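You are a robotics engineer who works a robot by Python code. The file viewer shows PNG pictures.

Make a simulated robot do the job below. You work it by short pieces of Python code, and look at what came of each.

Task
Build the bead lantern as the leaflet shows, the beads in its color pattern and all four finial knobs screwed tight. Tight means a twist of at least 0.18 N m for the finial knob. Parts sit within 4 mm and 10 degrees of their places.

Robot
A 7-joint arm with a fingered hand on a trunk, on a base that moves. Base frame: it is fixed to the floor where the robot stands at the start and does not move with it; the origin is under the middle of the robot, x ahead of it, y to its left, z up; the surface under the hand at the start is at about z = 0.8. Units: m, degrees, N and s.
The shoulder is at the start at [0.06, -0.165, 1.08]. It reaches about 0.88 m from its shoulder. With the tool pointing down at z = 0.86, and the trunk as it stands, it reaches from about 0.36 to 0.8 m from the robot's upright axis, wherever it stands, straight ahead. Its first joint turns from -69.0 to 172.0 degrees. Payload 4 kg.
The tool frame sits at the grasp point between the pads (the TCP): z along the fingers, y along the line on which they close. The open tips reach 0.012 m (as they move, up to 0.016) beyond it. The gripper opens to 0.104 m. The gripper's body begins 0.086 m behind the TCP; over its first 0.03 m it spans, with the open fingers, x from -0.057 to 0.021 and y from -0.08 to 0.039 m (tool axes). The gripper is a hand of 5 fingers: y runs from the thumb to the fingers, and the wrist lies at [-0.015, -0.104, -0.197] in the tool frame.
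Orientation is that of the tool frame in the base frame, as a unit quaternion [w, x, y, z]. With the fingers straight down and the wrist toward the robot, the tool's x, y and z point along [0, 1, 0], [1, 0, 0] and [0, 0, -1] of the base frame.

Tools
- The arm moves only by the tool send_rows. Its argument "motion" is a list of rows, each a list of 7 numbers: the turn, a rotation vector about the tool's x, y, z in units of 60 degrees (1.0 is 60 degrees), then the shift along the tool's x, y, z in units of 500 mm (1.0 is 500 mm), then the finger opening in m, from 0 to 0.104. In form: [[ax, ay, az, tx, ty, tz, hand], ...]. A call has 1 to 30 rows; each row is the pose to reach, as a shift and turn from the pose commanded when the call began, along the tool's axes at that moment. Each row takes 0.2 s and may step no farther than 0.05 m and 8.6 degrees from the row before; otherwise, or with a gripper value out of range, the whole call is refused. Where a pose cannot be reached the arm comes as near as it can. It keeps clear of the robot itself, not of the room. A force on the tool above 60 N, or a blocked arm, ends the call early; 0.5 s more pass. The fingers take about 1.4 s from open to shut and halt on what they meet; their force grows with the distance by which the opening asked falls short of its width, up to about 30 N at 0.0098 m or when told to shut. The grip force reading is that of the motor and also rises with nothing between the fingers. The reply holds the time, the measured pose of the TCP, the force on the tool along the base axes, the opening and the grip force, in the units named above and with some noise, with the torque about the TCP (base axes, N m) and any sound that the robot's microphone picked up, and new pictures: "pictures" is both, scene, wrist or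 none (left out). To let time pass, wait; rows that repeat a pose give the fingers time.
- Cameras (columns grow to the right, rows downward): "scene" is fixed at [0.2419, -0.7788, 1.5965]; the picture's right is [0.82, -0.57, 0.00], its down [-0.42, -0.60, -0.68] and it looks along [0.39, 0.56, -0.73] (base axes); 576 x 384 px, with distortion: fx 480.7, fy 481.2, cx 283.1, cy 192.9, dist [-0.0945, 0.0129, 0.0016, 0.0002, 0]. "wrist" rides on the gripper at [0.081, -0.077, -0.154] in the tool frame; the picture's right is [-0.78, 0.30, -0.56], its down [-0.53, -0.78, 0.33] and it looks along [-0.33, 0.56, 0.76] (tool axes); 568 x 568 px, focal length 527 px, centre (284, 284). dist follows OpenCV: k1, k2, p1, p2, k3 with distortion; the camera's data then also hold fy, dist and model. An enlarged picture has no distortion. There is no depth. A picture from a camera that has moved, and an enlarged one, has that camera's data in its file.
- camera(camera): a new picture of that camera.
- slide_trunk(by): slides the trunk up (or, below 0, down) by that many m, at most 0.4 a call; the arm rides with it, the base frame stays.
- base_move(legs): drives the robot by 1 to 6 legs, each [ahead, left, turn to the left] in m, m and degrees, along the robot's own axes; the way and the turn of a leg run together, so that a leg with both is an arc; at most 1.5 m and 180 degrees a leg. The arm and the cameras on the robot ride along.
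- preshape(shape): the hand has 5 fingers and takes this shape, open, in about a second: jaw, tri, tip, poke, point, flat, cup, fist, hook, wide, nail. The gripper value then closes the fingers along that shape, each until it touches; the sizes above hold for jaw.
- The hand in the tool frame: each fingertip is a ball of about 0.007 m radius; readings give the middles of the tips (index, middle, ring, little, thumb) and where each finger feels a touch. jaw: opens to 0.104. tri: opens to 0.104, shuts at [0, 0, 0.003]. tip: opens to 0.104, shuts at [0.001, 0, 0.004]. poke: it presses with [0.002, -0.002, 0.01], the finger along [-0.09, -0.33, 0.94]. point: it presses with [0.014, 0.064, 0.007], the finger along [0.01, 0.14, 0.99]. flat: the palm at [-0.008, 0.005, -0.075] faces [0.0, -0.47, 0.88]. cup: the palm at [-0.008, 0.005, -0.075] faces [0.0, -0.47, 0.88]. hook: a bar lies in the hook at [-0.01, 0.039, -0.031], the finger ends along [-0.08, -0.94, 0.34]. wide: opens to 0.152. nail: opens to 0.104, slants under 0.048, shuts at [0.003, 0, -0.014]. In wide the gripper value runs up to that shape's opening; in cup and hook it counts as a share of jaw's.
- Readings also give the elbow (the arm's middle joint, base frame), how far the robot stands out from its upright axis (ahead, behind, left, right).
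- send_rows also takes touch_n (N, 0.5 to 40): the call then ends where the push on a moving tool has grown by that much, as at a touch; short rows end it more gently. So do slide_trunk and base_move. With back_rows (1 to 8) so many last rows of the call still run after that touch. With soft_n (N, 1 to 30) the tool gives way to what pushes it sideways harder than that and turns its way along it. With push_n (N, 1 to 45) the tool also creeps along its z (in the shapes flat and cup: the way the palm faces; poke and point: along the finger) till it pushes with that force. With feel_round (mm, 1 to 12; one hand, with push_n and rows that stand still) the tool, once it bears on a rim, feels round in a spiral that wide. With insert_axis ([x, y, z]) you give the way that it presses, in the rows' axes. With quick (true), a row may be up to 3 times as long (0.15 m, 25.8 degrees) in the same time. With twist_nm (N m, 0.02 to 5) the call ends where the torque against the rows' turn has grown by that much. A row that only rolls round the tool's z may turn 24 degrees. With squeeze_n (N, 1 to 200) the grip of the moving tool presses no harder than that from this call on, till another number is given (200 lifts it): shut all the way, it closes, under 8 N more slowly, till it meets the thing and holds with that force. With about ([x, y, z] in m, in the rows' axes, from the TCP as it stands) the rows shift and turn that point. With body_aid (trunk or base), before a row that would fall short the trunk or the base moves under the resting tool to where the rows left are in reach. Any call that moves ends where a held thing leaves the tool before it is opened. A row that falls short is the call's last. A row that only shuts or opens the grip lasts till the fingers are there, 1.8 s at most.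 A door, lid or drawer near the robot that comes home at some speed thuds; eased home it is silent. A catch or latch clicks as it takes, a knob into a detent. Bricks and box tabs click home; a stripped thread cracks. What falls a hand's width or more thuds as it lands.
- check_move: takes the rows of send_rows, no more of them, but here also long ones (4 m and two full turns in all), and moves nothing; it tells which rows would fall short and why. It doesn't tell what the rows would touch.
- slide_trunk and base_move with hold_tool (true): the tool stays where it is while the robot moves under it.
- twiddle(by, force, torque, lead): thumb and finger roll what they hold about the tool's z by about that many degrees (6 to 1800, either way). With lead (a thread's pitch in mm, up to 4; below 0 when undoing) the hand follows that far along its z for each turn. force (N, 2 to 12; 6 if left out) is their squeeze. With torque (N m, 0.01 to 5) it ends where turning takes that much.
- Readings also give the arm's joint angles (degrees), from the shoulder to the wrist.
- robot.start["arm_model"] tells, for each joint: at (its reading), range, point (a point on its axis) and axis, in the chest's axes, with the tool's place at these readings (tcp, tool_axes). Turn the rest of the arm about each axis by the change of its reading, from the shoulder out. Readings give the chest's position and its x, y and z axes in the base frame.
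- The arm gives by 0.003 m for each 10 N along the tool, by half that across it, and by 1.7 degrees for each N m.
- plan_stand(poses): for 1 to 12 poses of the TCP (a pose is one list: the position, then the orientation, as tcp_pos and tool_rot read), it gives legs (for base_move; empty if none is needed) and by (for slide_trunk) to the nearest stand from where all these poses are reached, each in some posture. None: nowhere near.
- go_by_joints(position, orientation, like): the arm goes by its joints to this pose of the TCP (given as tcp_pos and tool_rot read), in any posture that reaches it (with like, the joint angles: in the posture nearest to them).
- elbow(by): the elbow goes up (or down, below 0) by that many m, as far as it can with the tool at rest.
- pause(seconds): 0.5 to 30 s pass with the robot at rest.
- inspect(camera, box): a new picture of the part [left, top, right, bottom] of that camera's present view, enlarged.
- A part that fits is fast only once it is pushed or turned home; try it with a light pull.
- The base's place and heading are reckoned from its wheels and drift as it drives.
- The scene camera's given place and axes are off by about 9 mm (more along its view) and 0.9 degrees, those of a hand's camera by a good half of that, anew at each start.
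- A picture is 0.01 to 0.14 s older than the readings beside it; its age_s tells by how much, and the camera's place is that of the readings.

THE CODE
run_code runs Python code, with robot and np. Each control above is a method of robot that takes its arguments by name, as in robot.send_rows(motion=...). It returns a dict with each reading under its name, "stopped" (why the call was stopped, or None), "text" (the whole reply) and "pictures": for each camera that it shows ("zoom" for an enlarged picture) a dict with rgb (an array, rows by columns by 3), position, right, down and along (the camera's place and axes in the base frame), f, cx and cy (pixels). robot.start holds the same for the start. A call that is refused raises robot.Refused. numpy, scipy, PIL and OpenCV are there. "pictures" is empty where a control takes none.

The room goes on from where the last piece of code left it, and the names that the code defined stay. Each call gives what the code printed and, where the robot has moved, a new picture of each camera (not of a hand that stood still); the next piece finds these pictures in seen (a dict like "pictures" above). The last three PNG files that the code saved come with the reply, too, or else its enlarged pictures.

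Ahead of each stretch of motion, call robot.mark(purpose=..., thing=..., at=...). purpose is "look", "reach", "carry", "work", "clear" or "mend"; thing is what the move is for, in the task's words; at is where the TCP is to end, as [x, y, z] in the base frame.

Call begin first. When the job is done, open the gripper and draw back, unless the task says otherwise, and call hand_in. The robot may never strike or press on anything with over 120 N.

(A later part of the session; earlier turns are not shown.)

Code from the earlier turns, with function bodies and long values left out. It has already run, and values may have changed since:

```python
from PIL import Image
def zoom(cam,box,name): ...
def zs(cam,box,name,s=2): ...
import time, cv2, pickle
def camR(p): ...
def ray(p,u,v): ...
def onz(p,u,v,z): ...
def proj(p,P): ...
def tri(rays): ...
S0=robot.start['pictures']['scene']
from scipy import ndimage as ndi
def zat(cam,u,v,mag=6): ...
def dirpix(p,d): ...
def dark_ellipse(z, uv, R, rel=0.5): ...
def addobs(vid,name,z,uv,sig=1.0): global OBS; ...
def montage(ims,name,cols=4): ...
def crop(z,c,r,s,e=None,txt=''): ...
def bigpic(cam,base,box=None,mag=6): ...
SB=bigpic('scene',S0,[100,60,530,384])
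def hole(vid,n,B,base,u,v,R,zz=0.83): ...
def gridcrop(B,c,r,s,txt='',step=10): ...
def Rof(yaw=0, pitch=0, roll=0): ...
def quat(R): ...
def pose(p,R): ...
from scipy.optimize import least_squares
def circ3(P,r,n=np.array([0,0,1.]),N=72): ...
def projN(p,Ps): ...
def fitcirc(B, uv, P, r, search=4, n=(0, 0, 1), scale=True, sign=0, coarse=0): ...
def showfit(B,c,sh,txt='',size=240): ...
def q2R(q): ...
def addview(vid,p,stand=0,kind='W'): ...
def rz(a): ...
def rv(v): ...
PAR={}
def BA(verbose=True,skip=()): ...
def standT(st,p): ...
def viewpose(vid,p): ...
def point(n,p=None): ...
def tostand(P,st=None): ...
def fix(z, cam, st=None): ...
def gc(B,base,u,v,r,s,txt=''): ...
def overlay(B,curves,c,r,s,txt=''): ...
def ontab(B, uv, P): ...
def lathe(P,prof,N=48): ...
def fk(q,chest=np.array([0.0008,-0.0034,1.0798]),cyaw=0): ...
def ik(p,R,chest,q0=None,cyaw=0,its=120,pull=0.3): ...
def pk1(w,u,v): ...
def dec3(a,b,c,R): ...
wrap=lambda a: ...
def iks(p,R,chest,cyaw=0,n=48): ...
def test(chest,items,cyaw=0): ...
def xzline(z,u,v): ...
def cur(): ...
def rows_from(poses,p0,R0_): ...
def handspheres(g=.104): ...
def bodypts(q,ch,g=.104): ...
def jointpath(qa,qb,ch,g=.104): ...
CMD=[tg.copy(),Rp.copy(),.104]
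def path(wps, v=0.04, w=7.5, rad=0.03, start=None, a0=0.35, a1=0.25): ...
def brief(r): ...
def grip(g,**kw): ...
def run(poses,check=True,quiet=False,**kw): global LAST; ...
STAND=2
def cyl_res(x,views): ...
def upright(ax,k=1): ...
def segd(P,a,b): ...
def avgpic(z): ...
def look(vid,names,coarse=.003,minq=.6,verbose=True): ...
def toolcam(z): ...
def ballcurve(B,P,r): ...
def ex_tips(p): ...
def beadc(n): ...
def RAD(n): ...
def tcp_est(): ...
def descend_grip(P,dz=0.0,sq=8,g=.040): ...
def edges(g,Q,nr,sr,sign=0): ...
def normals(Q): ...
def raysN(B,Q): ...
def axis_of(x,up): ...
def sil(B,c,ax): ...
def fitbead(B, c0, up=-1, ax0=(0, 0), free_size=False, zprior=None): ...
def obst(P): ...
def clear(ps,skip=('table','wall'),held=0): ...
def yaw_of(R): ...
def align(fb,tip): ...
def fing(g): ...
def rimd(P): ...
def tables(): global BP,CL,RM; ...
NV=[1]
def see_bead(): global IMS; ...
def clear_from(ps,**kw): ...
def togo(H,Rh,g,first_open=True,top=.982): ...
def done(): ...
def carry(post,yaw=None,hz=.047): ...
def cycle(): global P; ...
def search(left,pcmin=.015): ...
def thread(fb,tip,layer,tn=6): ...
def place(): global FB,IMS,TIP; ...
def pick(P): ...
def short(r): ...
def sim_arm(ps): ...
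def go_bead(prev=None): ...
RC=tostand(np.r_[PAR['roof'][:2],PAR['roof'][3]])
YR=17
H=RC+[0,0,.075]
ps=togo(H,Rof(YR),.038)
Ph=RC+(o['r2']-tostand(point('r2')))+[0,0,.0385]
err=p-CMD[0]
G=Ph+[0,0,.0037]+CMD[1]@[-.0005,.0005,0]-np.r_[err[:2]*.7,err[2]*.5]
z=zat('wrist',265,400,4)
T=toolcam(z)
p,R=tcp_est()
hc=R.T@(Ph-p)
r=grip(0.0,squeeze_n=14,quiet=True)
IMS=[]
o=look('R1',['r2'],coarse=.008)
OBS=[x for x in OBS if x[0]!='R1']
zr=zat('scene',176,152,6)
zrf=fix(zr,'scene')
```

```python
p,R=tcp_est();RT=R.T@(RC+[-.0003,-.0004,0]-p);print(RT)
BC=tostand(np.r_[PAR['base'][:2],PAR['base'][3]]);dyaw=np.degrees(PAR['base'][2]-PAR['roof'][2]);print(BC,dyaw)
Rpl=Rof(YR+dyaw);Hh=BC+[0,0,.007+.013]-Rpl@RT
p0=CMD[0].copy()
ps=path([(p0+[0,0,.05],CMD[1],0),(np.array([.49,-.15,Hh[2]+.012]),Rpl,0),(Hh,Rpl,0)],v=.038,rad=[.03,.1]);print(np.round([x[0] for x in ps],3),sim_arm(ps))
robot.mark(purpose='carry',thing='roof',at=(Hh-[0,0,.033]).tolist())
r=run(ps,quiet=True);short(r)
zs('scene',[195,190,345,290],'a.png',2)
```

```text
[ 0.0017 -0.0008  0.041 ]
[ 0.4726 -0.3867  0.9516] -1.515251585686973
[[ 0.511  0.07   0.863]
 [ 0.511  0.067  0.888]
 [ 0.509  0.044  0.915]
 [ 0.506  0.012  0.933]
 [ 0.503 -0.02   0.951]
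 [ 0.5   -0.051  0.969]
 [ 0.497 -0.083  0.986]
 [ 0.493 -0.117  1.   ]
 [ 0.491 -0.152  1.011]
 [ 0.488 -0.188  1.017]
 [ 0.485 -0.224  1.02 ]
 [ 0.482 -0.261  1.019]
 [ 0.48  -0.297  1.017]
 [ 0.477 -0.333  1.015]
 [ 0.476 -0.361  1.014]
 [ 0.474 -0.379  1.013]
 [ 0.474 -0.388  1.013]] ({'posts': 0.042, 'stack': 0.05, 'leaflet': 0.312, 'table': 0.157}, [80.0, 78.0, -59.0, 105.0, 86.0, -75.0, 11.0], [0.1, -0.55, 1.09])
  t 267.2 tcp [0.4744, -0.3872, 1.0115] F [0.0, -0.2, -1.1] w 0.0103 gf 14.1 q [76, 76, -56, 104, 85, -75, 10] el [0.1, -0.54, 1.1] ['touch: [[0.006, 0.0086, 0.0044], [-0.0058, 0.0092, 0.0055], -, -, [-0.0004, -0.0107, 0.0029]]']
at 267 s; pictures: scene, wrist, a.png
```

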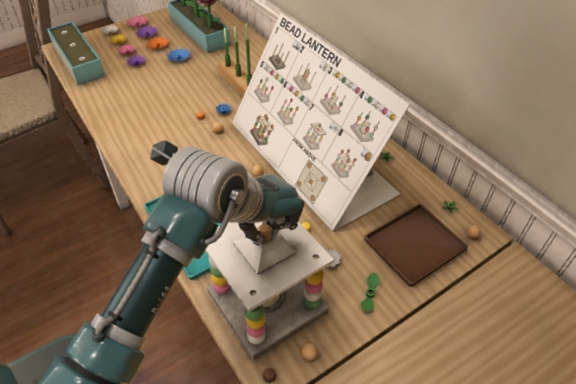

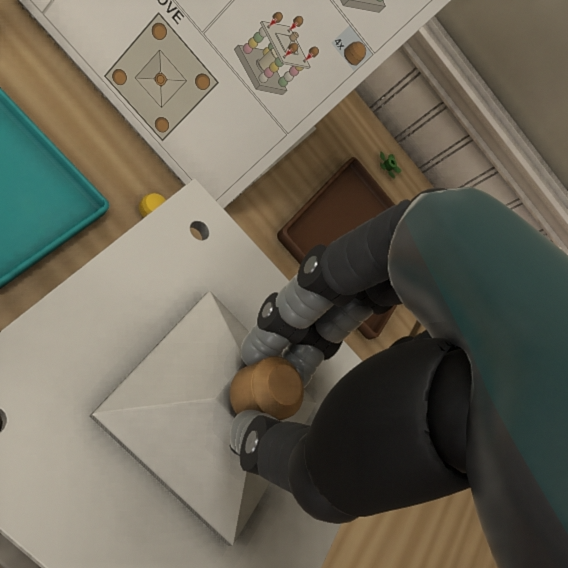

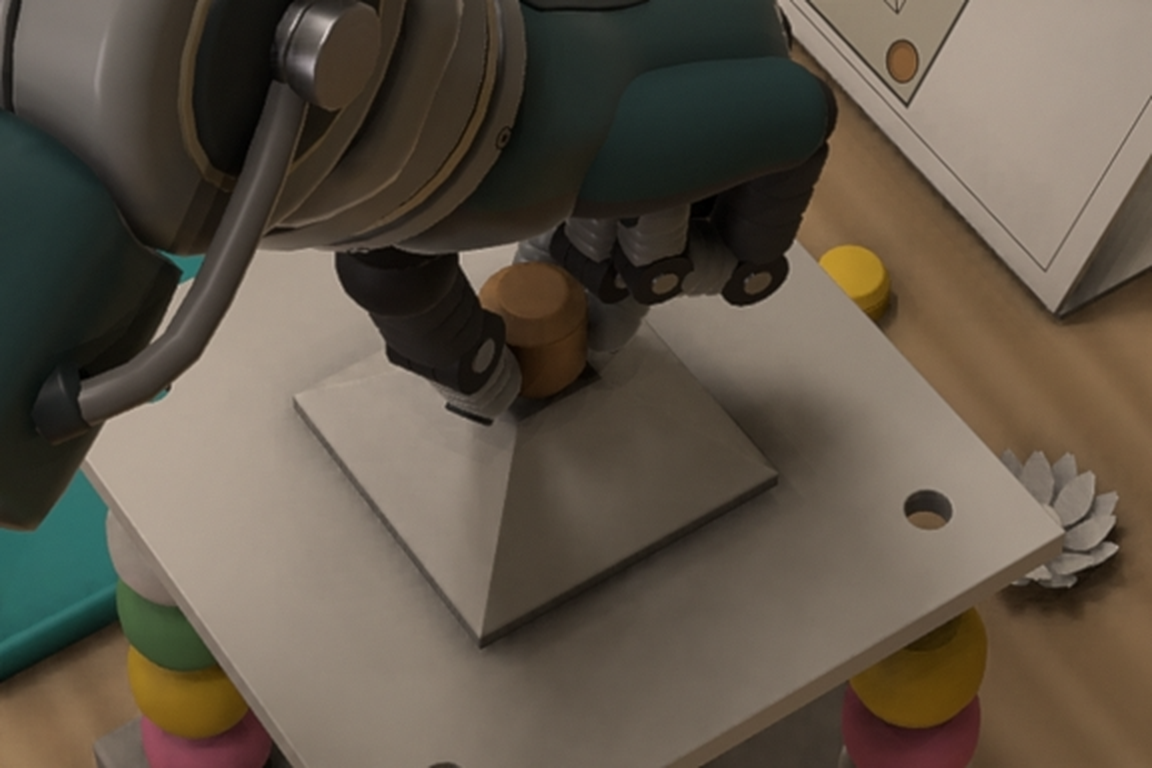

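```python
def shift_vs_start(u,v,r=45):
    z=zat('scene',u,v);d=ray(S0,u,v);a=dirpix(z,d);b=dirpix(SB,d)
    A=cv2.getRectSubPix(cv2.cvtColor(z['rgb'],cv2.COLOR_RGB2GRAY).astype(np.float32),(2*r,2*r),tuple(a-.5));B=cv2.getRectSubPix(cv2.cvtColor(SB['rgb'],cv2.COLOR_RGB2GRAY).astype(np.float32),(2*r+40,2*r+40),tuple(b-.5))
    m=cv2.matchTemplate(B,A,cv2.TM_CCOEFF_NORMED);_,mx,_,l=cv2.minMaxLoc(m);x,y=l
    if 0<x<40 and 0<y<40: x=x+(m[l[1],l[0]-1]-m[l[1],l[0]+1])/(2*(m[l[1],l[0]-1]+m[l[1],l[0]+1]-2*mx));y=y+(m[l[1]-1,l[0]]-m[l[1]+1,l[0]])/(2*(m[l[1]-1,l[0]]+m[l[1]+1,l[0]]-2*mx))
    return np.round([20-x,20-y],1),round(mx,2)
print('base corners shift px',shift_vs_start(254,357),shift_vs_start(327,311))
def roofpose(tag):
    global IMS
    p,R=tcp_est();C0=p+R@RT;a=PAR['side'][0]/2;yaw0=PAR['base'][2]-PAR['st%d'%STAND][2];IMS=[];ob=[]
    loc={'r2':[a,a,0],'r3':[a,-a,0],'r4':[-a,-a,0],'r1':[-a,a,0],'h':[0,0,.0503]}
    for cam,n,rad,sg in[('scene','r3',.0049,1),('scene','r4',.0049,1),('wrist','r2',.0049,1),('wrist','r1',.0049,1),('wrist','h',.0068,0),('scene','h',.0068,0)]:
        P_=C0+rz(yaw0)@loc[n];base=fix(S0,'scene') if cam=='scene' else fix(avgpic(robot.camera(camera='wrist')['pictures']['wrist']),'wrist')
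        z=zat(cam,*proj(base,P_));zf=fix(z if cam=='scene' else avgpic(z),cam);uz=projN(zf,[P_])[0];dist=(P_-zf['position'])@zf['along']
        try:c,s,q,sh=fitcirc(zf,uz,P_,rad,search=3,coarse=int((.004 if n!='h' else .0015)*zf['f']/dist),sign=sg,scale=n!='r1')
        except Exception as e:continue
        print(cam,n,'s %.3f q %.2f'%(s,q));IMS.append(showfit(z,c,sh,cam+n))
        if q>.6:ob.append((zf,np.array(loc[n]),c,dist/zf['f']/(.0001 if cam=='scene' else .0003)))
    def f(x): return np.r_[np.concatenate([(projN(B,[x[:3]+rv(x[3:])@l])[0]-c)*w for B,l,c,w in ob]),x[3:5]/.01,(x[2]-C0[2])/.001]
    rr=least_squares(f,np.r_[C0,0,0,yaw0],x_scale=.001);montage(IMS,'a.png',3)
    print('res',np.round(rr.fun,1),'centre',rr.x[:3],'by arm',C0,'rot deg',np.degrees(rr.x[3:]),'base yaw',np.degrees(yaw0));return rr.x,yaw0
X,yaw0=roofpose('a');print(BC)
```

```text
base corners shift px (array([-0. ,  0.8], dtype=float32), 0.94) (array([ 0.1, -0.1], dtype=float32), 0.8)
scene r3 s 1.013 q 1.00
scene r4 s 1.017 q 0.86
wrist r2 s 1.002 q 0.62
wrist r1 s 1.000 q 0.28
wrist h s 1.004 q 0.44
scene h s 1.015 q 0.69
res [ 0.5 -0.6 -0.6  0.1 -0.2  0.2  0.2  0.4  0.6  2.2 -0.3] centre [ 0.4725 -0.386   0.9702] by arm [ 0.4734 -0.3851  0.9705] rot deg [ 0.3256  1.2649 -0.0209] base yaw -0.18434579993827935
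[ 0.4726 -0.3867  0.9516]
at 267 s; pictures: a.png
```

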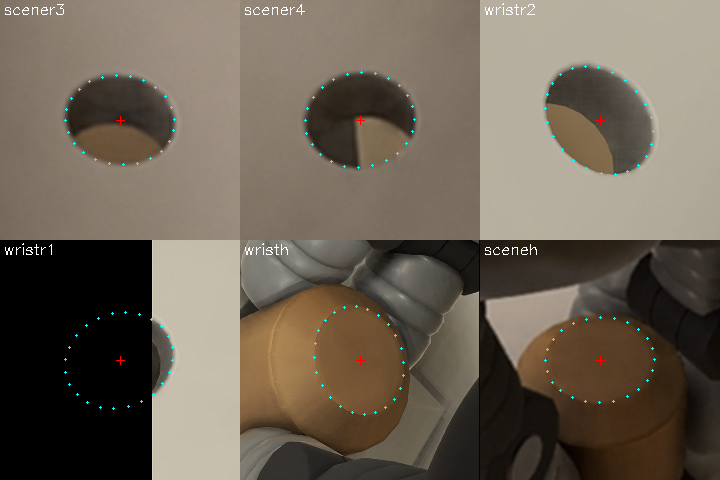

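```python
p,R=tcp_est();Rfix=rv([-X[3]*.8,-X[4]*.8,yaw0-X[5]]);lever=X[:3]-p
base=CMD[0]+np.r_[BC[:2]-X[:2],0]-(Rfix@lever-lever);Rn=Rfix@CMD[1]
r=run([(base-[0,0,.007],Rn,0),(base-[0,0,.02],Rn,0),(base-[0,0,.035],Rn,0)],touch_n=5,quiet=True);short(r);print(r['moment'],'went down',p[2]-tcp_est()[0][2])
zs('scene',[195,215,345,315],'a.png',2)
```

```text
OFF by [0.     0.0008 0.0023]
  t 269.1 tcp [0.4732, -0.3879, 0.9799] F [0.2, -0.6, 2.1] w 0.0093 gf 14.4 q [72, 78, -57, 106, 83, -68, 11] el [0.09, -0.54, 1.09] ['touch: [[0.0079, 0.0086, 0.0036], [-0.0052, 0.0081, 0.0099], -, -, [0.0001, -0.0097, 0.0024]]'] 
[-0.01, -0.05, -0.01] went down 0.03191183749537574
at 269 s; pictures: scene, wrist, a.png
```

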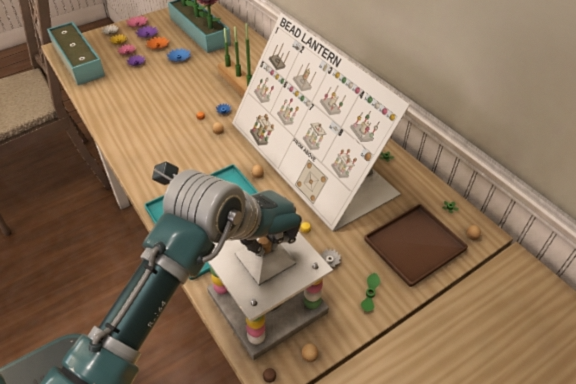

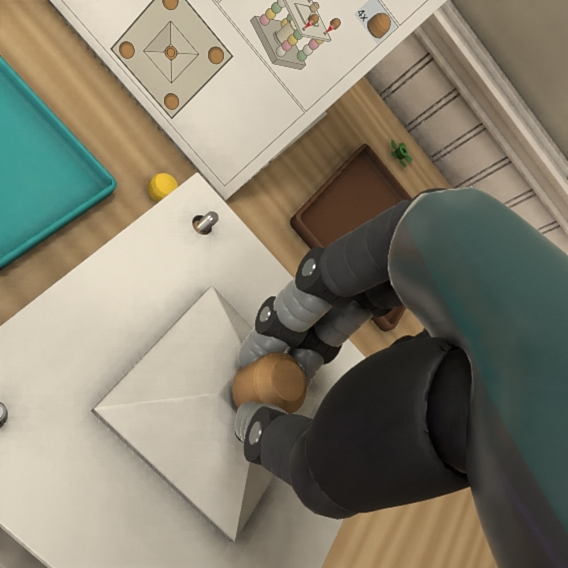

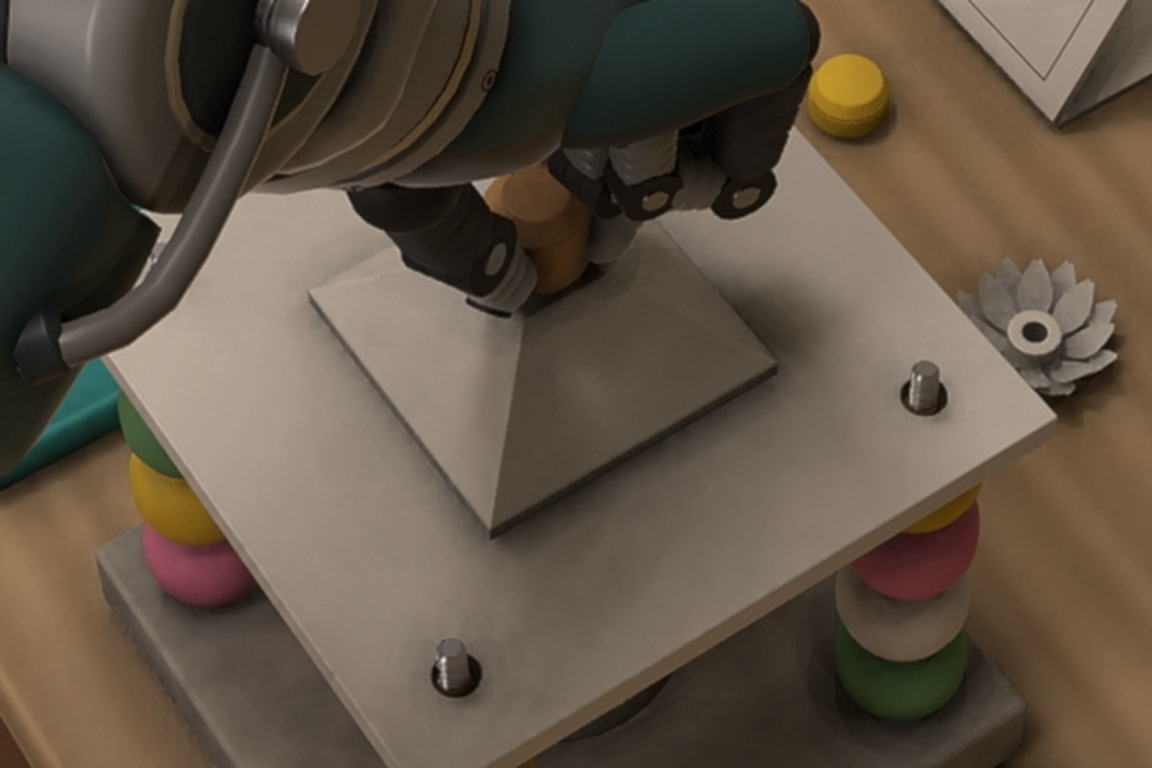

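```python
zr=zat('scene',285,285,6);zrf=fix(zr,'scene')
for n,pn in(('r3','BR'),('r4','FR')):
    P_=np.r_[tostand(point(pn))[:2],.941];uz=projN(zrf,[P_])[0];c,s,q,sh=fitcirc(zrf,uz,P_,.0049,search=3,coarse=6,sign=1);print(n,ontab(zrf,c,P_),s,q)
    P_=tostand(point(pn));uz=projN(zrf,[P_])[0];c,s,q,sh=fitcirc(zrf,uz,P_,.00197,search=2);print(pn,c-uz,s,q)
ZT=PAR['roof'][3]-.007;print(ZT)
KP=[(.0115,0),(.0143,.011),(.0135,.017),(.009,.0265),(.0005,.0305)]
KN={};ims=[]
for n,(u,v) in dict(k1=(310,352.5),k2=(474,232.5),k3=(257.5,171.5),k4=(218.5,128.5)).items():
    z=fix(zat('scene',u,v),'scene');g=z['rgb'];uv=dirpix(z,ray(fix(S0,'scene'),u,v));KN[n]=np.r_[onz(z,*uv,ZT+.015)[:2],ZT];print(n,KN[n])
    ims.append(overlay(z,lathe(KN[n],KP,30),uv,60,5,n))
montage(ims,'a.png',2)
```

```text
r3 (np.float64(0.9415), np.float64(1.0861556825480525)) 1.0295921077931043 0.8333333333333334
BR [-0.3216 -0.027 ] 1.0536239510869436 0.6666666666666666
r4 (np.float64(0.941), np.float64(2.5514919697925156)) 1.033341592489154 0.8055555555555556
FR [-1.1913  0.192 ] 1.13229511301653 0.6666666666666666
0.8008747664129775
k1 [ 0.4757 -0.5134  0.8009]
k2 [ 0.9065 -0.5005  0.8009]
k3 [ 0.6354 -0.0993  0.8009]
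k4 [0.6371 0.0853 0.8009]
at 269 s; pictures: a.png
```

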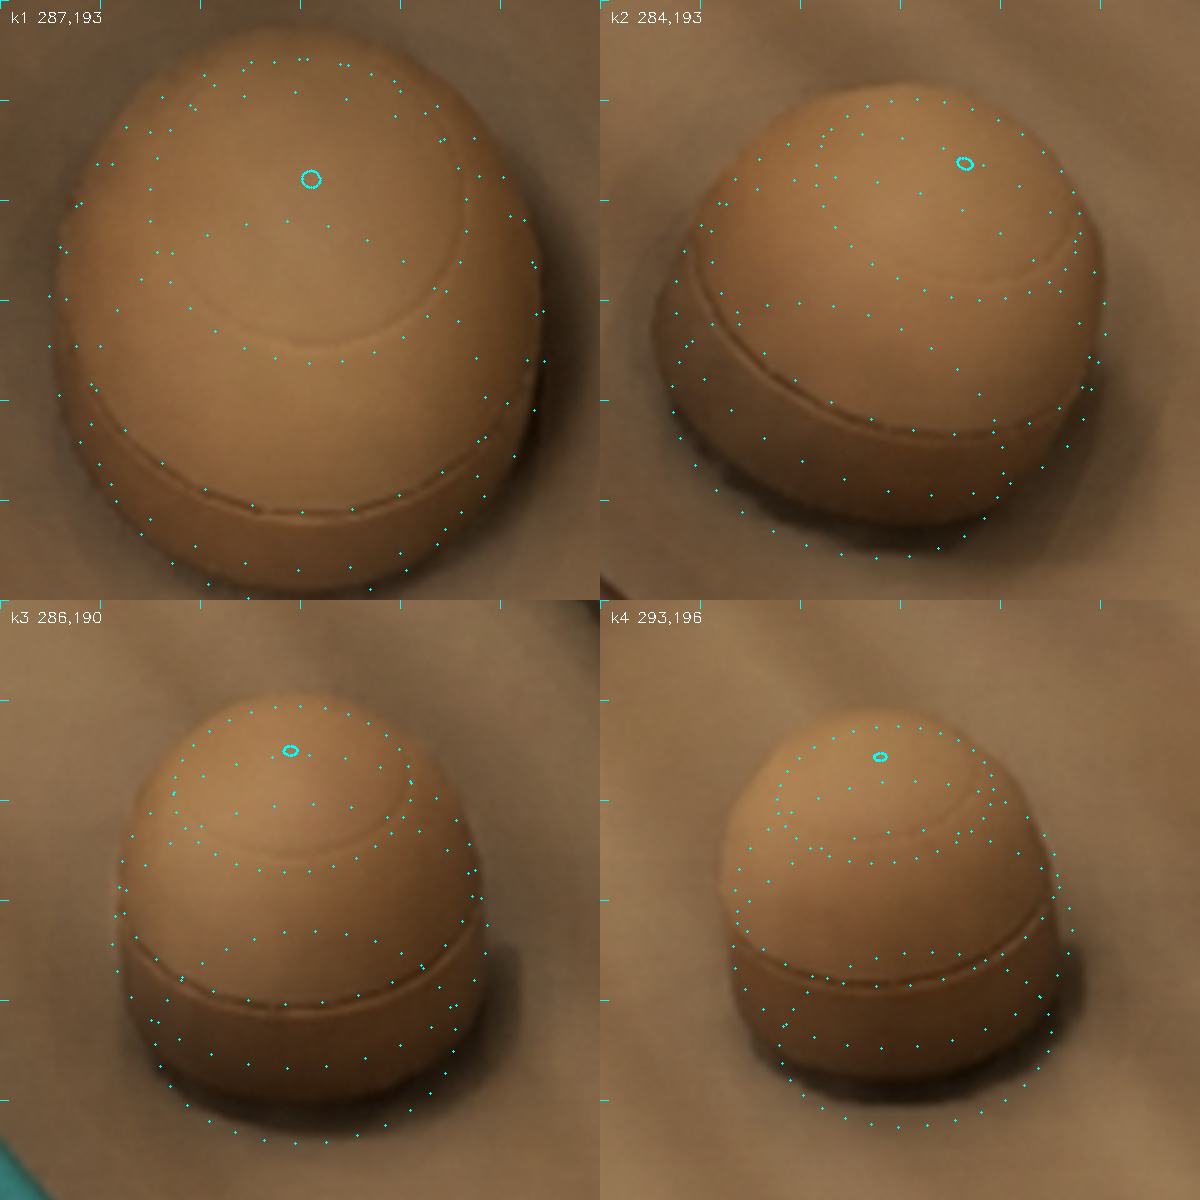

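```python
KN['k1']=KN['k1']+[.001,.0012,0]
ROOFZ=.941;KNOBS=[]
_obst2=obst
def obst(P):
    out=_obst2(P);b=PAR['base'];d=np.abs((P-[b[0],b[1],ROOFZ-.0035])@rz(b[2]))-[.0765,.0765,.0035]
    out['roof']=np.linalg.norm(np.clip(d,0,None),axis=1)
    r_=np.linalg.norm(P[:,:2]-b[:2],axis=1)
    out['handle']=np.minimum(np.hypot(np.clip(r_-.011,0,None),np.clip(P[:,2]-ROOFZ-.05,0,None)),np.hypot(np.clip(r_-.03,0,None),np.clip(P[:,2]-ROOFZ-.018,0,None)))
    out['knobs']=np.min([np.ones(len(P))]+[np.linalg.norm(P-np.r_[point(n)[:2],ROOFZ+.013],axis=1)-.0155 for n in KNOBS],0)
    return out
def handspheres(g=.104):
    h=g/2+.007
    S=[([.0085,h,.003],.008),([-.009,h,.003],.008),([0,-h,.003],.008),([.008,h+.012,-.015],.01),([.008,h+.016,-.04],.011),([-.009,h+.016,-.04],.011),([0,-h-.012,-.015],.01),([0,-(h+.06)/2,-.045],.012),([0,-.055,-.075],.016),([.008,.032,-.075],.012),
       ([-.025,-.007,-.053],.009),([-.036,-.008,-.058],.009),([-.027,.025,-.04],.011),([-.043,.022,-.048],.011),
       ([.003,.018,-.095],.02),([-.037,.018,-.095],.02),([.003,-.02,-.11],.022),([-.037,-.02,-.11],.022),([-.012,-.05,-.115],.034),([-.015,-.072,-.152],.04),([-.015,-.104,-.197],.05),([.086,-.085,-.165],.026),([.04,-.077,-.154],.016)]
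    return np.array([s[0] for s in S]),np.array([s[1] for s in S])
Rk=Rof(25);K=KN['k1'];A=np.r_[K[0]-.004,K[1]-.03,1.0]
p0=CMD[0].copy();ps=path([(p0+[0,0,.035],CMD[1],.04),(A+[0,.01,.015],Rk,.06),(A,Rk,.07)],start=(p0,CMD[1],.04),rad=[.015,.02])
print(clear_from(ps[2:]))
ps2=path([(np.r_[A[:2],.90],Rk,.046),(K+[0,-.002,.052],Rk,.040)],start=(A,Rk,.104),v=.035);print(clear_from([(A,Rk,.104)]+ps2),clear_from([(K+[0,0,.012],Rk,.04)]),sim_arm(ps+ps2))
```

```text
{'leaflet': 0.259, 'posts': 0.052, 'candle': 0.09, 'stack': 0.071, 'roof': 0.061, 'handle': 0.024, 'knobs': 0.95}
{'leaflet': 0.235, 'posts': 0.032, 'candle': 0.074, 'stack': 0.021, 'roof': 0.019, 'handle': 0.068, 'knobs': 0.95} {'leaflet': 0.225, 'posts': 0.031, 'candle': 0.072, 'stack': 0.019, 'roof': 0.024, 'handle': 0.067, 'knobs': 0.95} ({'posts': 0.114, 'stack': 0.119, 'leaflet': 0.402, 'table': 0.204}, [58.0, 81.0, -62.0, 82.0, 104.0, -52.0, -31.0], [0.07, -0.56, 1.08])
at 269 s; pictures: none, as the robot has not moved
```

```python
robot.mark(purpose='clear',thing='roof',at=A.tolist())
r=run([(p0,CMD[1],.04)]+ps,quiet=True);short(r)
robot.mark(purpose='reach',thing='finial knob',at=(K+[0,0,.012]).tolist())
r=robot.preshape(shape='tip');LAST=r;CMD[2]=.104;print(r['fingertips'],r['grip_width'])
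r=run(ps2,quiet=True);short(r);print(r['fingertips'])
zk=avgpic(zat('wrist',*proj(fix(avgpic(robot.camera(camera='wrist')['pictures']['wrist']),'wrist'),K+[0,0,.013]),5));Image.fromarray(zk['rgb']).resize((1136,1136),Image.LANCZOS).save('a.png')
zs('scene',[230,270,380,384],'b.png',2)
```

```text
OFF by [-0.002  0.002 -0.001]
  t 272.8 tcp [0.4707, -0.5402, 0.999] F [-0.3, -1.3, 0.4] w 0.0702 gf 0.0 q [72, 79, -51, 76, 99, -77, -29] el [0.08, -0.54, 1.1] [] 
[[0.0, 0.0588, 0.0028], [-0.009, -0.0035, -0.0459], [-0.0243, -0.007, -0.055], [-0.0369, -0.0083, -0.0621], [0.0001, -0.0587, 0.0023]] 0.0974
OFF by [-0.002   0.0023 -0.0016]
  t 275.6 tcp [0.4747, -0.5119, 0.8513] F [0.1, -0.2, -0.4] w 0.0411 gf 0.0 q [54, 81, -57, 83, 103, -53, -31] el [0.07, -0.55, 1.07] [] 
[[0.0, 0.0265, 0.0037], [-0.0089, -0.0037, -0.0477], [-0.0243, -0.007, -0.055], [-0.0361, -0.0075, -0.0618], [0.0004, -0.0276, 0.0034]]
at 276 s; pictures: scene, wrist, a.png, b.png
```

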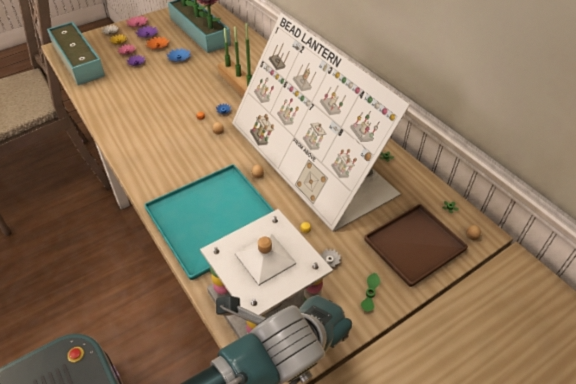

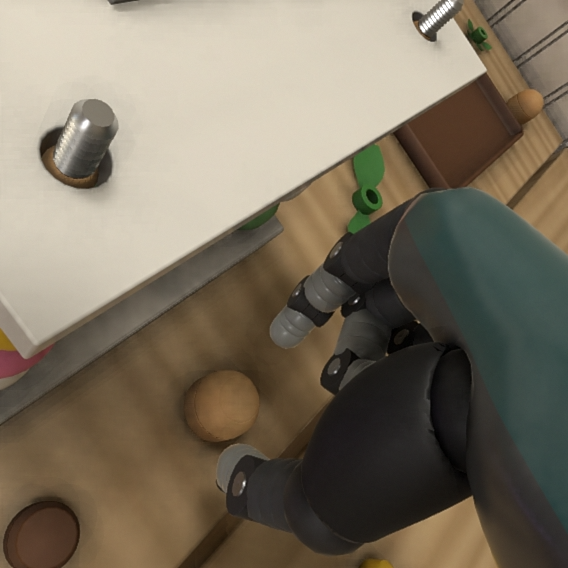

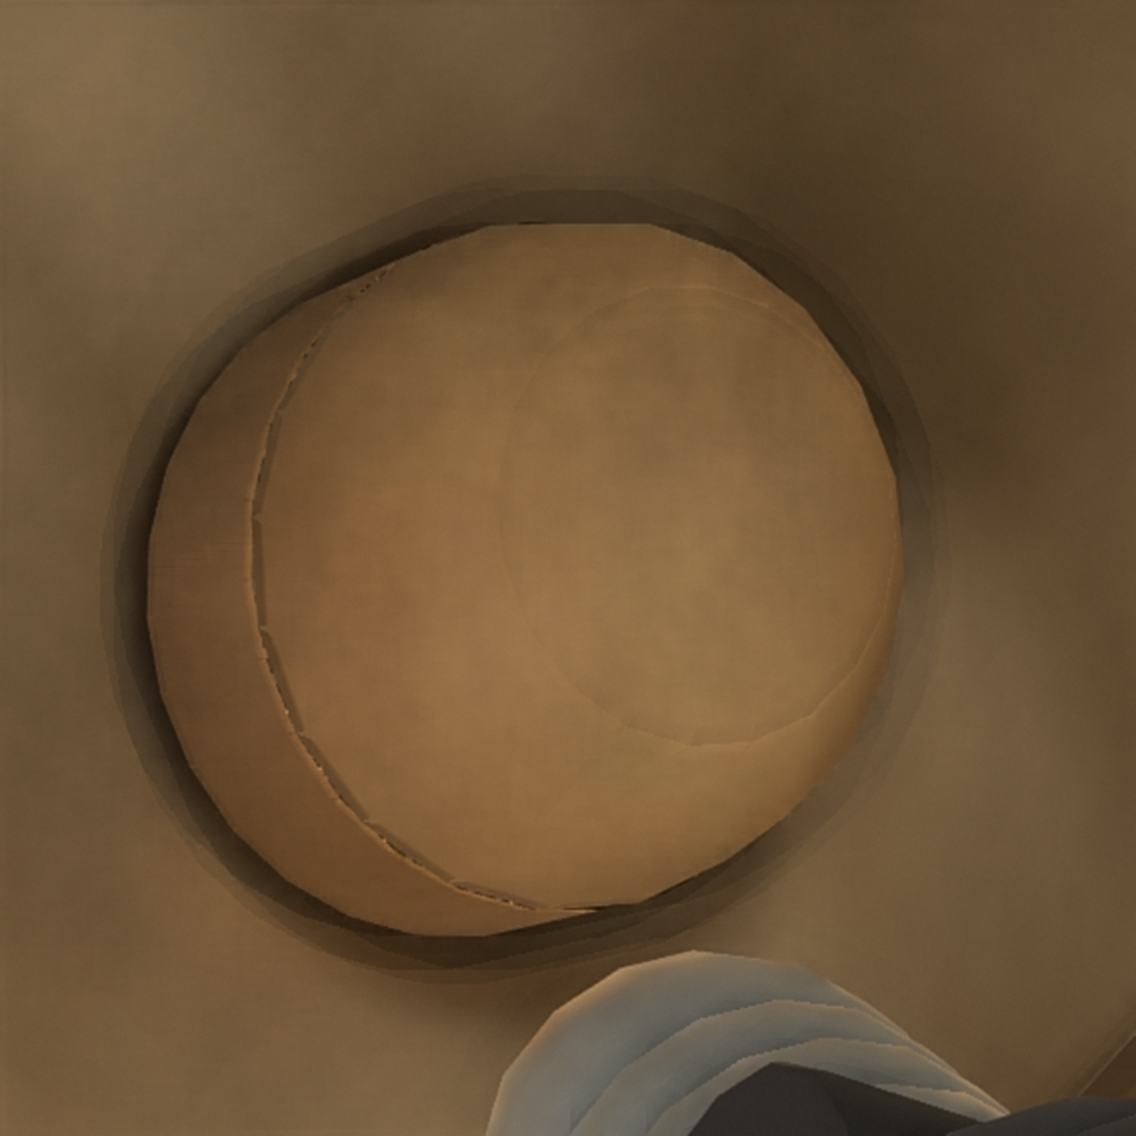

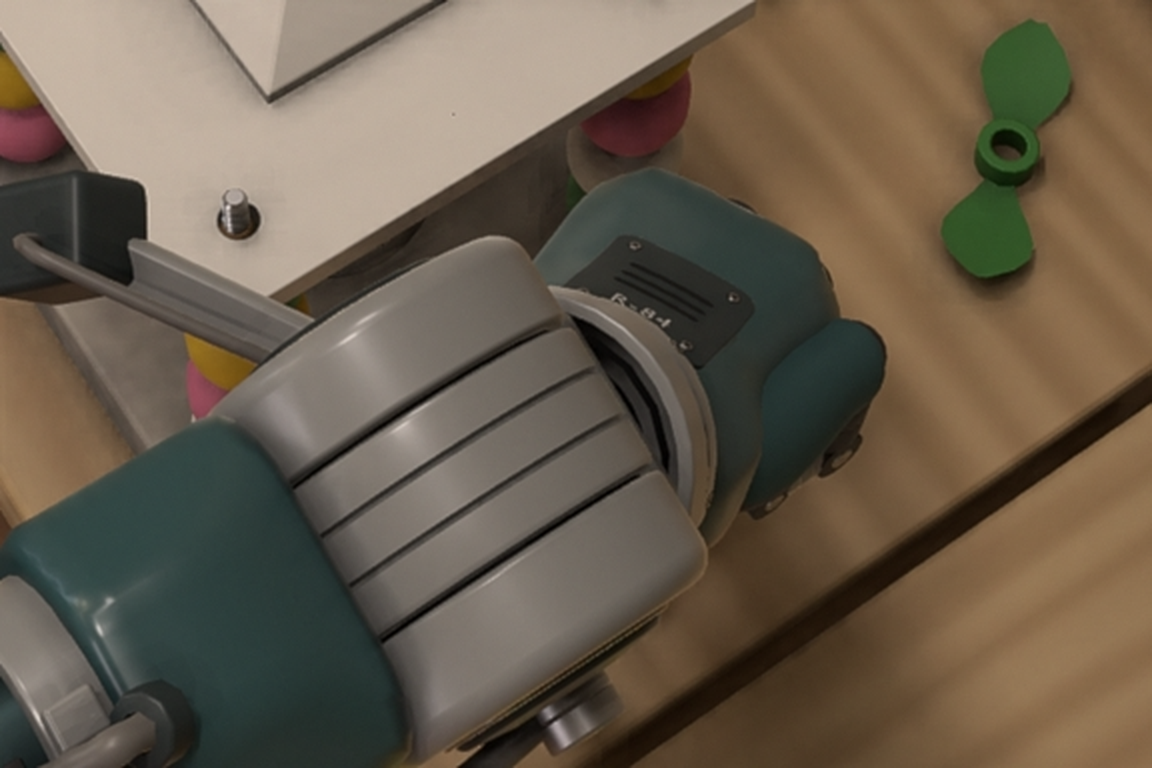

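```python
IMS=[];o=look('K0',['FR','BR','leaf'],coarse=.002,minq=.55)
BA(False);zkf=fix(zk,'wrist');SF=fix(SB,'scene')
wp={'b':[(232,360),(172,452),(149,560),(150,620),(162,695),(192,768),(235,832),(292,882),(350,917),(410,934)],'s':[(345,300),(300,360),(272,420),(250,500),(250,580),(263,650),(297,733),(338,800),(385,842),(455,887),(535,911)],'t':[(668,288),(770,305),(700,744),(810,716),(880,625),(600,705),(540,650),(503,530),(520,400),(580,320)]}
sp={'s':[(130,988),(190,1055),(250,1086),(305,1095),(365,1087),(440,1054),(490,988)],'t':[(205,915),(260,942),(320,947),(385,925),(430,880),(440,820)],'b':[(190,1120),(250,1147),(305,1153),(370,1143),(440,1105)]}
wp={k:np.array(v)/2 for k,v in wp.items()};sp={k:(np.array(v)-[300,900])/4+[1261,1760] for k,v in sp.items()}
def kres(x):
    out=[]
    for B,pp,sh in((zkf,wp,x[8:10]),(SF,sp,np.zeros(2))):
        for i,k in enumerate('bst'):
            d=raysN(B,pp[k]);Pz=B['position']+d*((ZT+x[3+2*i]-B['position'][2])/d[:,2])[:,None];out+=list(np.linalg.norm(Pz[:,:2]-x[:2]-sh,axis=1)-x[2+2*i])
    return np.r_[np.array(out)/1e-4,(x[3]-.001)/.0007,x[8:10]/.0004]
rr=least_squares(kres,np.r_[K[:2],.014,.001,.014,.013,.009,.027,0,0],x_scale=.001);print(rr.x*1000,np.round(rr.fun,1))
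Kc=np.r_[rr.x[:2]+rr.x[8:10],ZT];KP=[(rr.x[2+2*i],rr.x[3+2*i]) for i in range(3)]
Image.fromarray(overlay(zkf,lathe(Kc,KP),np.array([284,284]),280,1.5)).save('a.png');montage(IMS,'b.png',3)
```

```text
FR off mm [0.15 0.49] s 1.009 q 0.71 True
leaf off mm [ 0.85 -0.24] s 0.929 q 0.97 False
[ 477.2661 -511.377    14.1203    2.2361   14.1849   12.2456    9.0612   23.7071    0.1182   -0.4743] [-0.6  0.7 -0.2 -0.5  0.4  0.3  0.6 -0.2  0.6  0.2  0.1 -0.3 -0.3  1.1  0.5  0.1 -0.5  0.8 -0.6 -0.4 -0.2 -1.   0.7 -0.9  0.1 -0.1 -1.2  1.3 -1.4
 -0.6  0.  -0.9 -0.5 -1.2 -0.5  1.7 -3.4 -1.7  0.   0.3 -0.2  3.   1.6  8.   1.5 -2.7 -3.4 -0.  -0.4  1.8  0.3 -1.2]
at 276 s; pictures: a.png, b.png
```

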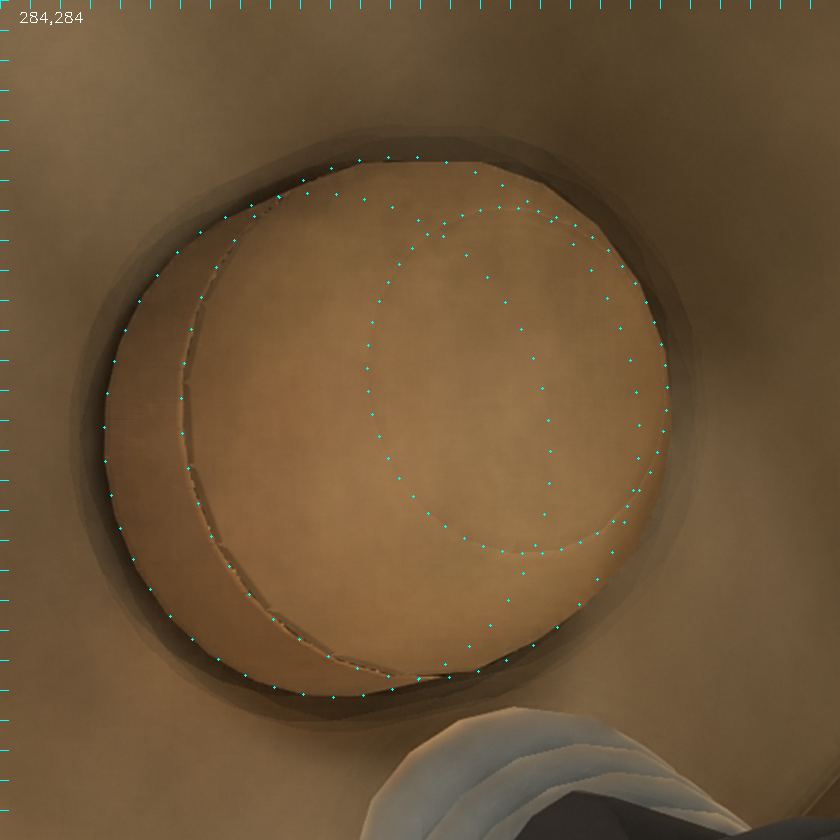

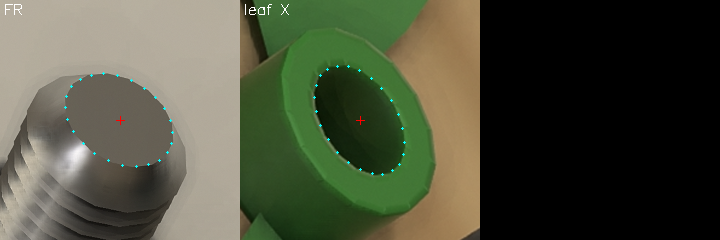

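```python
from scipy.spatial import ConvexHull
RK=.01405
_h=np.r_[np.linspace(.002,.012,8),.012+.0152*np.sin(np.linspace(0,np.pi/2,30))[1:]];_r=np.r_[np.full(8,RK),RK*np.cos(np.linspace(0,np.pi/2,30))[1:]]
def ksil(B,b,ax,N=100):
    Q=np.vstack([projN(B,circ3(b+ax*h,max(r_,1e-5),ax,48)) for h,r_ in zip(_h[::2],_r[::2])]+[projN(B,circ3(b+ax*_h[7],RK,ax,48))]);H=Q[ConvexHull(Q).vertices];H=np.r_[H,H[:1]]
    s=np.r_[0,np.cumsum(np.linalg.norm(np.diff(H,axis=0),axis=1))];t=np.linspace(0,s[-1],N,endpoint=False);return np.c_[np.interp(t,s,H[:,0]),np.interp(t,s,H[:,1])]
def fitknob(B,b0,up=-1,zsig=.001,tsig=.05,coarse=.003):
    g=ndi.gaussian_filter(B['rgb'].astype(float),(.9,.9,0));o=B['position'];x=np.r_[b0,0,0];dist=(b0-o)@B['along'];ppm=B['f']/dist
    Q=ksil(B,b0,axis_of((0,0),up));nr=normals(Q);gs=ndi.gaussian_filter(g,(1.2,1.2,0));gy,gx=np.gradient(gs,axis=(0,1));co=int(coarse*ppm);d=np.arange(-co,co+1,2);DX,DY=np.meshgrid(d,d)
    X_=np.clip((DX[...,None]+Q[:,0]).astype(int),0,g.shape[1]-1);Y_=np.clip((DY[...,None]+Q[:,1]).astype(int),0,g.shape[0]-1)
    sc=np.sqrt(np.linalg.norm(gx[Y_,X_]*nr[:,0,None]+gy[Y_,X_]*nr[:,1,None],axis=-1)).mean(2);i=np.unravel_index(sc.argmax(),sc.shape)
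    x[:3]=onz(B,*(projN(B,[b0])[0]+[DX[i],DY[i]]),b0[2])
    for it,sr in enumerate([8,6,4,3]):
        ax=axis_of(x[3:5],up);Q=ksil(B,x[:3],ax);E,ok=edges(g,Q,normals(Q),sr);ds=raysN(B,E[ok])
        C3=circ3(x[:3]+ax*.0122,RK,ax,90);rad=(C3-x[:3]-ax*.0122)/RK;v=o-C3;v/=np.linalg.norm(v,axis=1)[:,None];vis=(rad*v).sum(1)>.25
        Qs=projN(B,C3);ns=normals(Qs);t=np.arange(-sr-2,sr+2.01,.25);pr=ndi.map_coordinates(g.sum(2),[Qs[:,1,None]-.5+ns[:,1,None]*t,Qs[:,0,None]-.5+ns[:,0,None]*t],order=1,mode='nearest')
        dd=np.gradient(pr,axis=1);Es=Qs+ns*t[dd.argmax(1)][:,None];dm=raysN(B,Es[vis])
        def f(x):
            ax=axis_of(x[3:5],up);b=x[:3];T_=((b-o)@ax+_h)[None,:]/(ds@ax)[:,None];P_=o+ds[:,None,:]*T_[...,None]-b-ax*_h[:,None]
            r1=(np.linalg.norm(P_,axis=2)-_r).min(1)
            c=b+ax*.0122;P2=o+dm*(((c-o)@ax)/(dm@ax))[:,None];r2=np.linalg.norm(P2-c,axis=1)-SEAM
            return np.r_[r1/1.2e-4,r2/1.5e-4,(x[2]-b0[2])/zsig,x[3:5]/tsig]
        rr=least_squares(f,x,x_scale=[1e-3]*3+[.05]*2,loss='cauchy',f_scale=2);x=rr.x
    ax=axis_of(x[3:5],up);n1=len(ds)
    return dict(b=x[:3],ax=ax,inl=(float((np.abs(rr.fun[:n1])<2.5).sum()/100),float((np.abs(rr.fun[n1:-3])<2.5).mean())),seam=float(np.median(rr.fun[n1:-3])*1.5e-4),E=E[ok],Es=Es[vis],Q=ksil(B,x[:3],ax))
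SEAM=.0141
def showknob(B,fk_,size=420):
    im=np.ascontiguousarray(cv2.resize(B['rgb'],None,fx=size/568,fy=size/568,interpolation=cv2.INTER_AREA))
    for q in fk_['Q']*size/568: cv2.circle(im,(int(q[0]),int(q[1])),1,(0,255,255),-1)
    for q in fk_['Es']*size/568: cv2.circle(im,(int(q[0]),int(q[1])),1,(255,0,0),-1)
    return im
k=fitknob(zkf,Kc+[.001,.001,0],up=1,zsig=.003,tsig=.2);print(Kc,k['b'],k['ax'],k['inl'],k['seam'])
k=fitknob(zkf,Kc+[.001,.001,0],up=1,zsig=1e-5,tsig=1e-4);print(Kc,k['b'],k['ax'],k['inl'],k['seam']);Image.fromarray(showknob(zkf,k,800)).save('a.png')
```

```text
[ 0.4774 -0.5119  0.8009] [ 0.4782 -0.5122  0.7989] [ 0.0051 -0.0008  1.    ] (0.99, 1.0) 1.5815982568776958e-06
[ 0.4774 -0.5119  0.8009] [ 0.4774 -0.5119  0.8009] [-0.  0.  1.] (0.84, 1.0) -3.0918659593382955e-05
at 276 s; pictures: a.png
```

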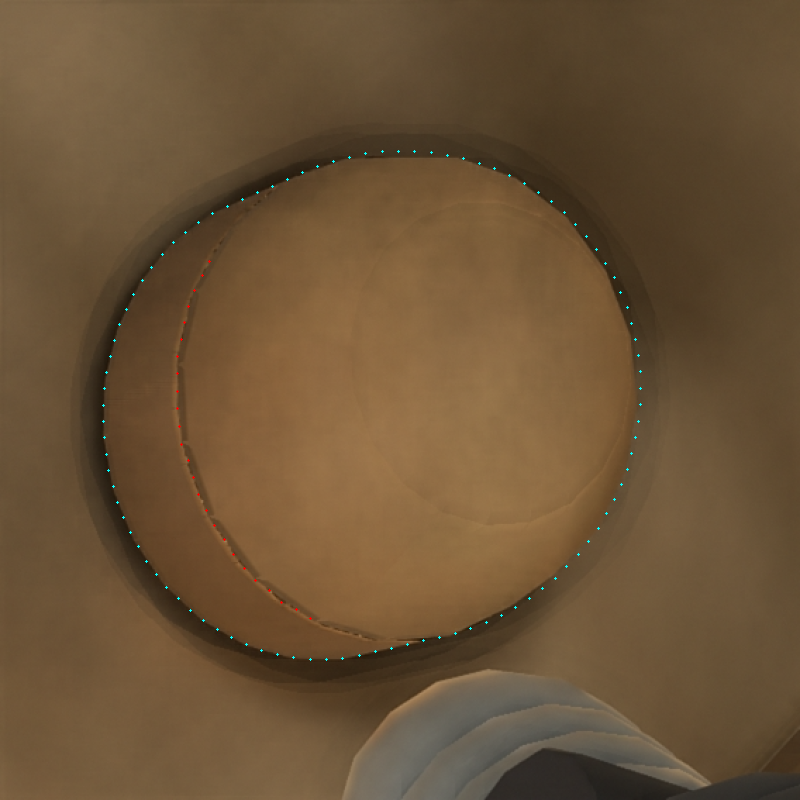

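```python
_h=np.r_[np.linspace(.002,.012,8),.012+.015*np.sin(np.linspace(0,np.pi/2,30))[1:]];_r=np.r_[np.full(8,RK),.01385*np.cos(np.linspace(0,np.pi/2,30))[1:]]
k=fitknob(zkf,Kc+[.001,.001,0],up=1,zsig=.003,tsig=.2);print(Kc,k['b'],k['ax'],k['inl'],k['seam'])
def pick_knob(Kc,g=.040):
    p,R=tcp_est();err=p-CMD[0];G=Kc+[0,0,.0102+.0035]+CMD[1]@[-.0002,.0005,0]-np.r_[err[:2]*.7,err[2]*.6]
    r=run([(np.r_[G[:2],CMD[0][2]-.01],CMD[1],g),(G,CMD[1],g)],touch_n=4,quiet=True);short(r)
    if r['stopped']: raise RuntimeError('touch on the way down')
    z=zat('wrist',270,392,4);T=toolcam(z);p,R=tcp_est();k=fitknob(T,R.T@(Kc-p),zsig=.0007,tsig=.01);print('  knob in tool',k['b']*1000,np.degrees(k['ax'][:2]),k['inl'])
    Image.fromarray(showknob(T,k,568)).save('a.png');return k
k=pick_knob(Kc)
```

```text
[ 0.4774 -0.5119  0.8009] [ 0.4777 -0.512   0.8002] [ 0.0013 -0.0007  1.    ] (0.99, 1.0) -8.936582759251632e-06
OFF by [-0.0019  0.0004 -0.0024]
  t 277.6 tcp [0.4769, -0.5134, 0.8131] F [-0.6, -0.2, 0.5] w 0.0411 gf 0.0 q [52, 79, -61, 80, 104, -48, -34] el [0.07, -0.54, 1.07] [] 
  knob in tool [-0.061   0.2044 12.8951] [-0.0351 -0.1883] (0.99, 1.0)
at 278 s; pictures: scene, wrist, a.png
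```

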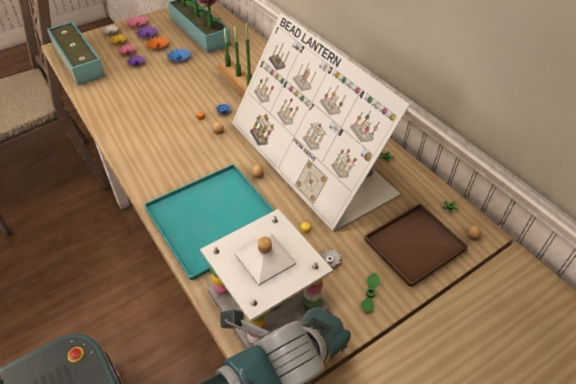

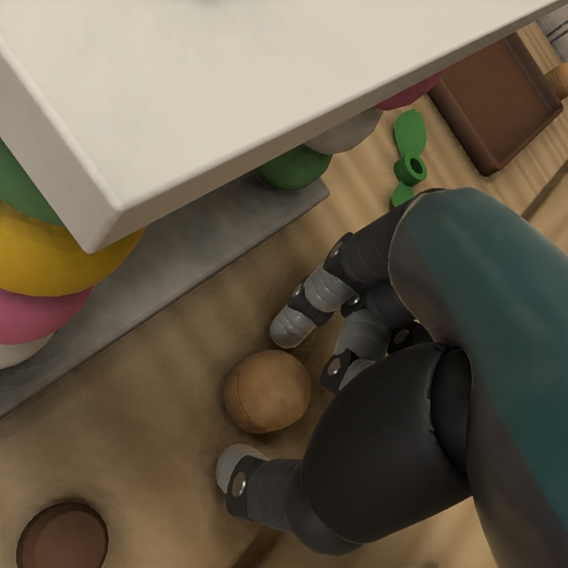

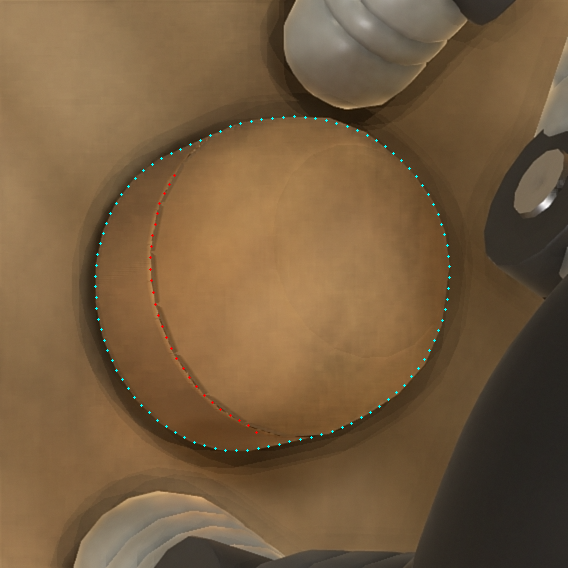

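```python
r=grip(0.0,squeeze_n=8,quiet=True);short(r);print(r['fingertips']);assert .016<r['grip_width']<.03
tip=tostand(point('FR'));p0=CMD[0].copy();Hk=tip+[0,0,.040]
ps=path([(p0+[-.002,-.004,.03],CMD[1],0),(np.r_[p0[0]-.008,p0[1]-.016,.995],Rof(22),0),(Hk,Rof(20),0)],v=.04,rad=[.015,.03]);print(len(ps),clear(ps,held=.017),sim_arm(ps))
robot.mark(purpose='carry',thing='finial knob',at=(tip+[0,0,.012]).tolist())
r=run(ps,quiet=True);short(r)
def see_knob(post):
    global IMS
    z=zat('wrist',258,398,4);T=toolcam(z);k=fitknob(T,np.array([0,0,.0132]),zsig=.001,tsig=.05);print('  knob in tool',k['b']*1000,np.degrees(k['ax'][:2]),k['inl'])
    IMS=[showknob(T,k,480)];NV[0]+=1;ims=IMS;IMS=[];o=look('P%d'%NV[0],[post],coarse=.002,minq=.55);montage(ims+[cv2.resize(IMS[0],(480,480))],'a.png',2)
    return k,o.get(post)
k,TIP=see_knob('FR')
```

```text
OFF by [-0.0019  0.0003 -0.0023]
  t 279.0 tcp [0.4769, -0.5135, 0.8132] F [0.5, 0.2, 0.6] w 0.0243 gf 8.2 q [52, 79, -61, 80, 104, -48, -34] el [0.07, -0.54, 1.07] ['touch: [[0.0001, 0.0137, 0.0039], -, -, -, [-0.0008, -0.0138, 0.0024]]'] 
[[-0.0002, 0.018, 0.0041], [-0.0091, -0.0049, -0.0509], [-0.0248, -0.0073, -0.058], [-0.0363, -0.0087, -0.0644], [-0.0009, -0.0197, 0.0023]]
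10 {'leaflet': 0.231, 'posts': 0.014, 'candle': 0.074, 'stack': 0.024, 'roof': 0.023, 'handle': 0.031, 'knobs': 0.95} ({'posts': 0.101, 'stack': 0.103, 'leaflet': 0.391, 'table': 0.179}, [67.0, 91.0, -53.0, 106.0, 97.0, -66.0, -4.0], [0.02, -0.56, 1.11])
OFF by [ 0.0011  0.0017 -0.0007]
  t 281.5 tcp [0.4155, -0.4428, 0.991] F [-1.0, -0.4, -0.7] w 0.0234 gf 8.1 q [64, 91, -50, 106, 97, -66, -5] el [0.01, -0.55, 1.12] ['touch: [[0.0002, 0.0131, 0.0044], -, -, -, [0.0, -0.0144, 0.0021]]'] 
  knob in tool [-0.3865 -0.2249 12.7796] [0.1261 0.891 ] (0.89, 0.8928571428571429)
FR off mm [0.34 0.43] s 0.996 q 0.99 True
at 282 s; pictures: scene, wrist, a.png
```

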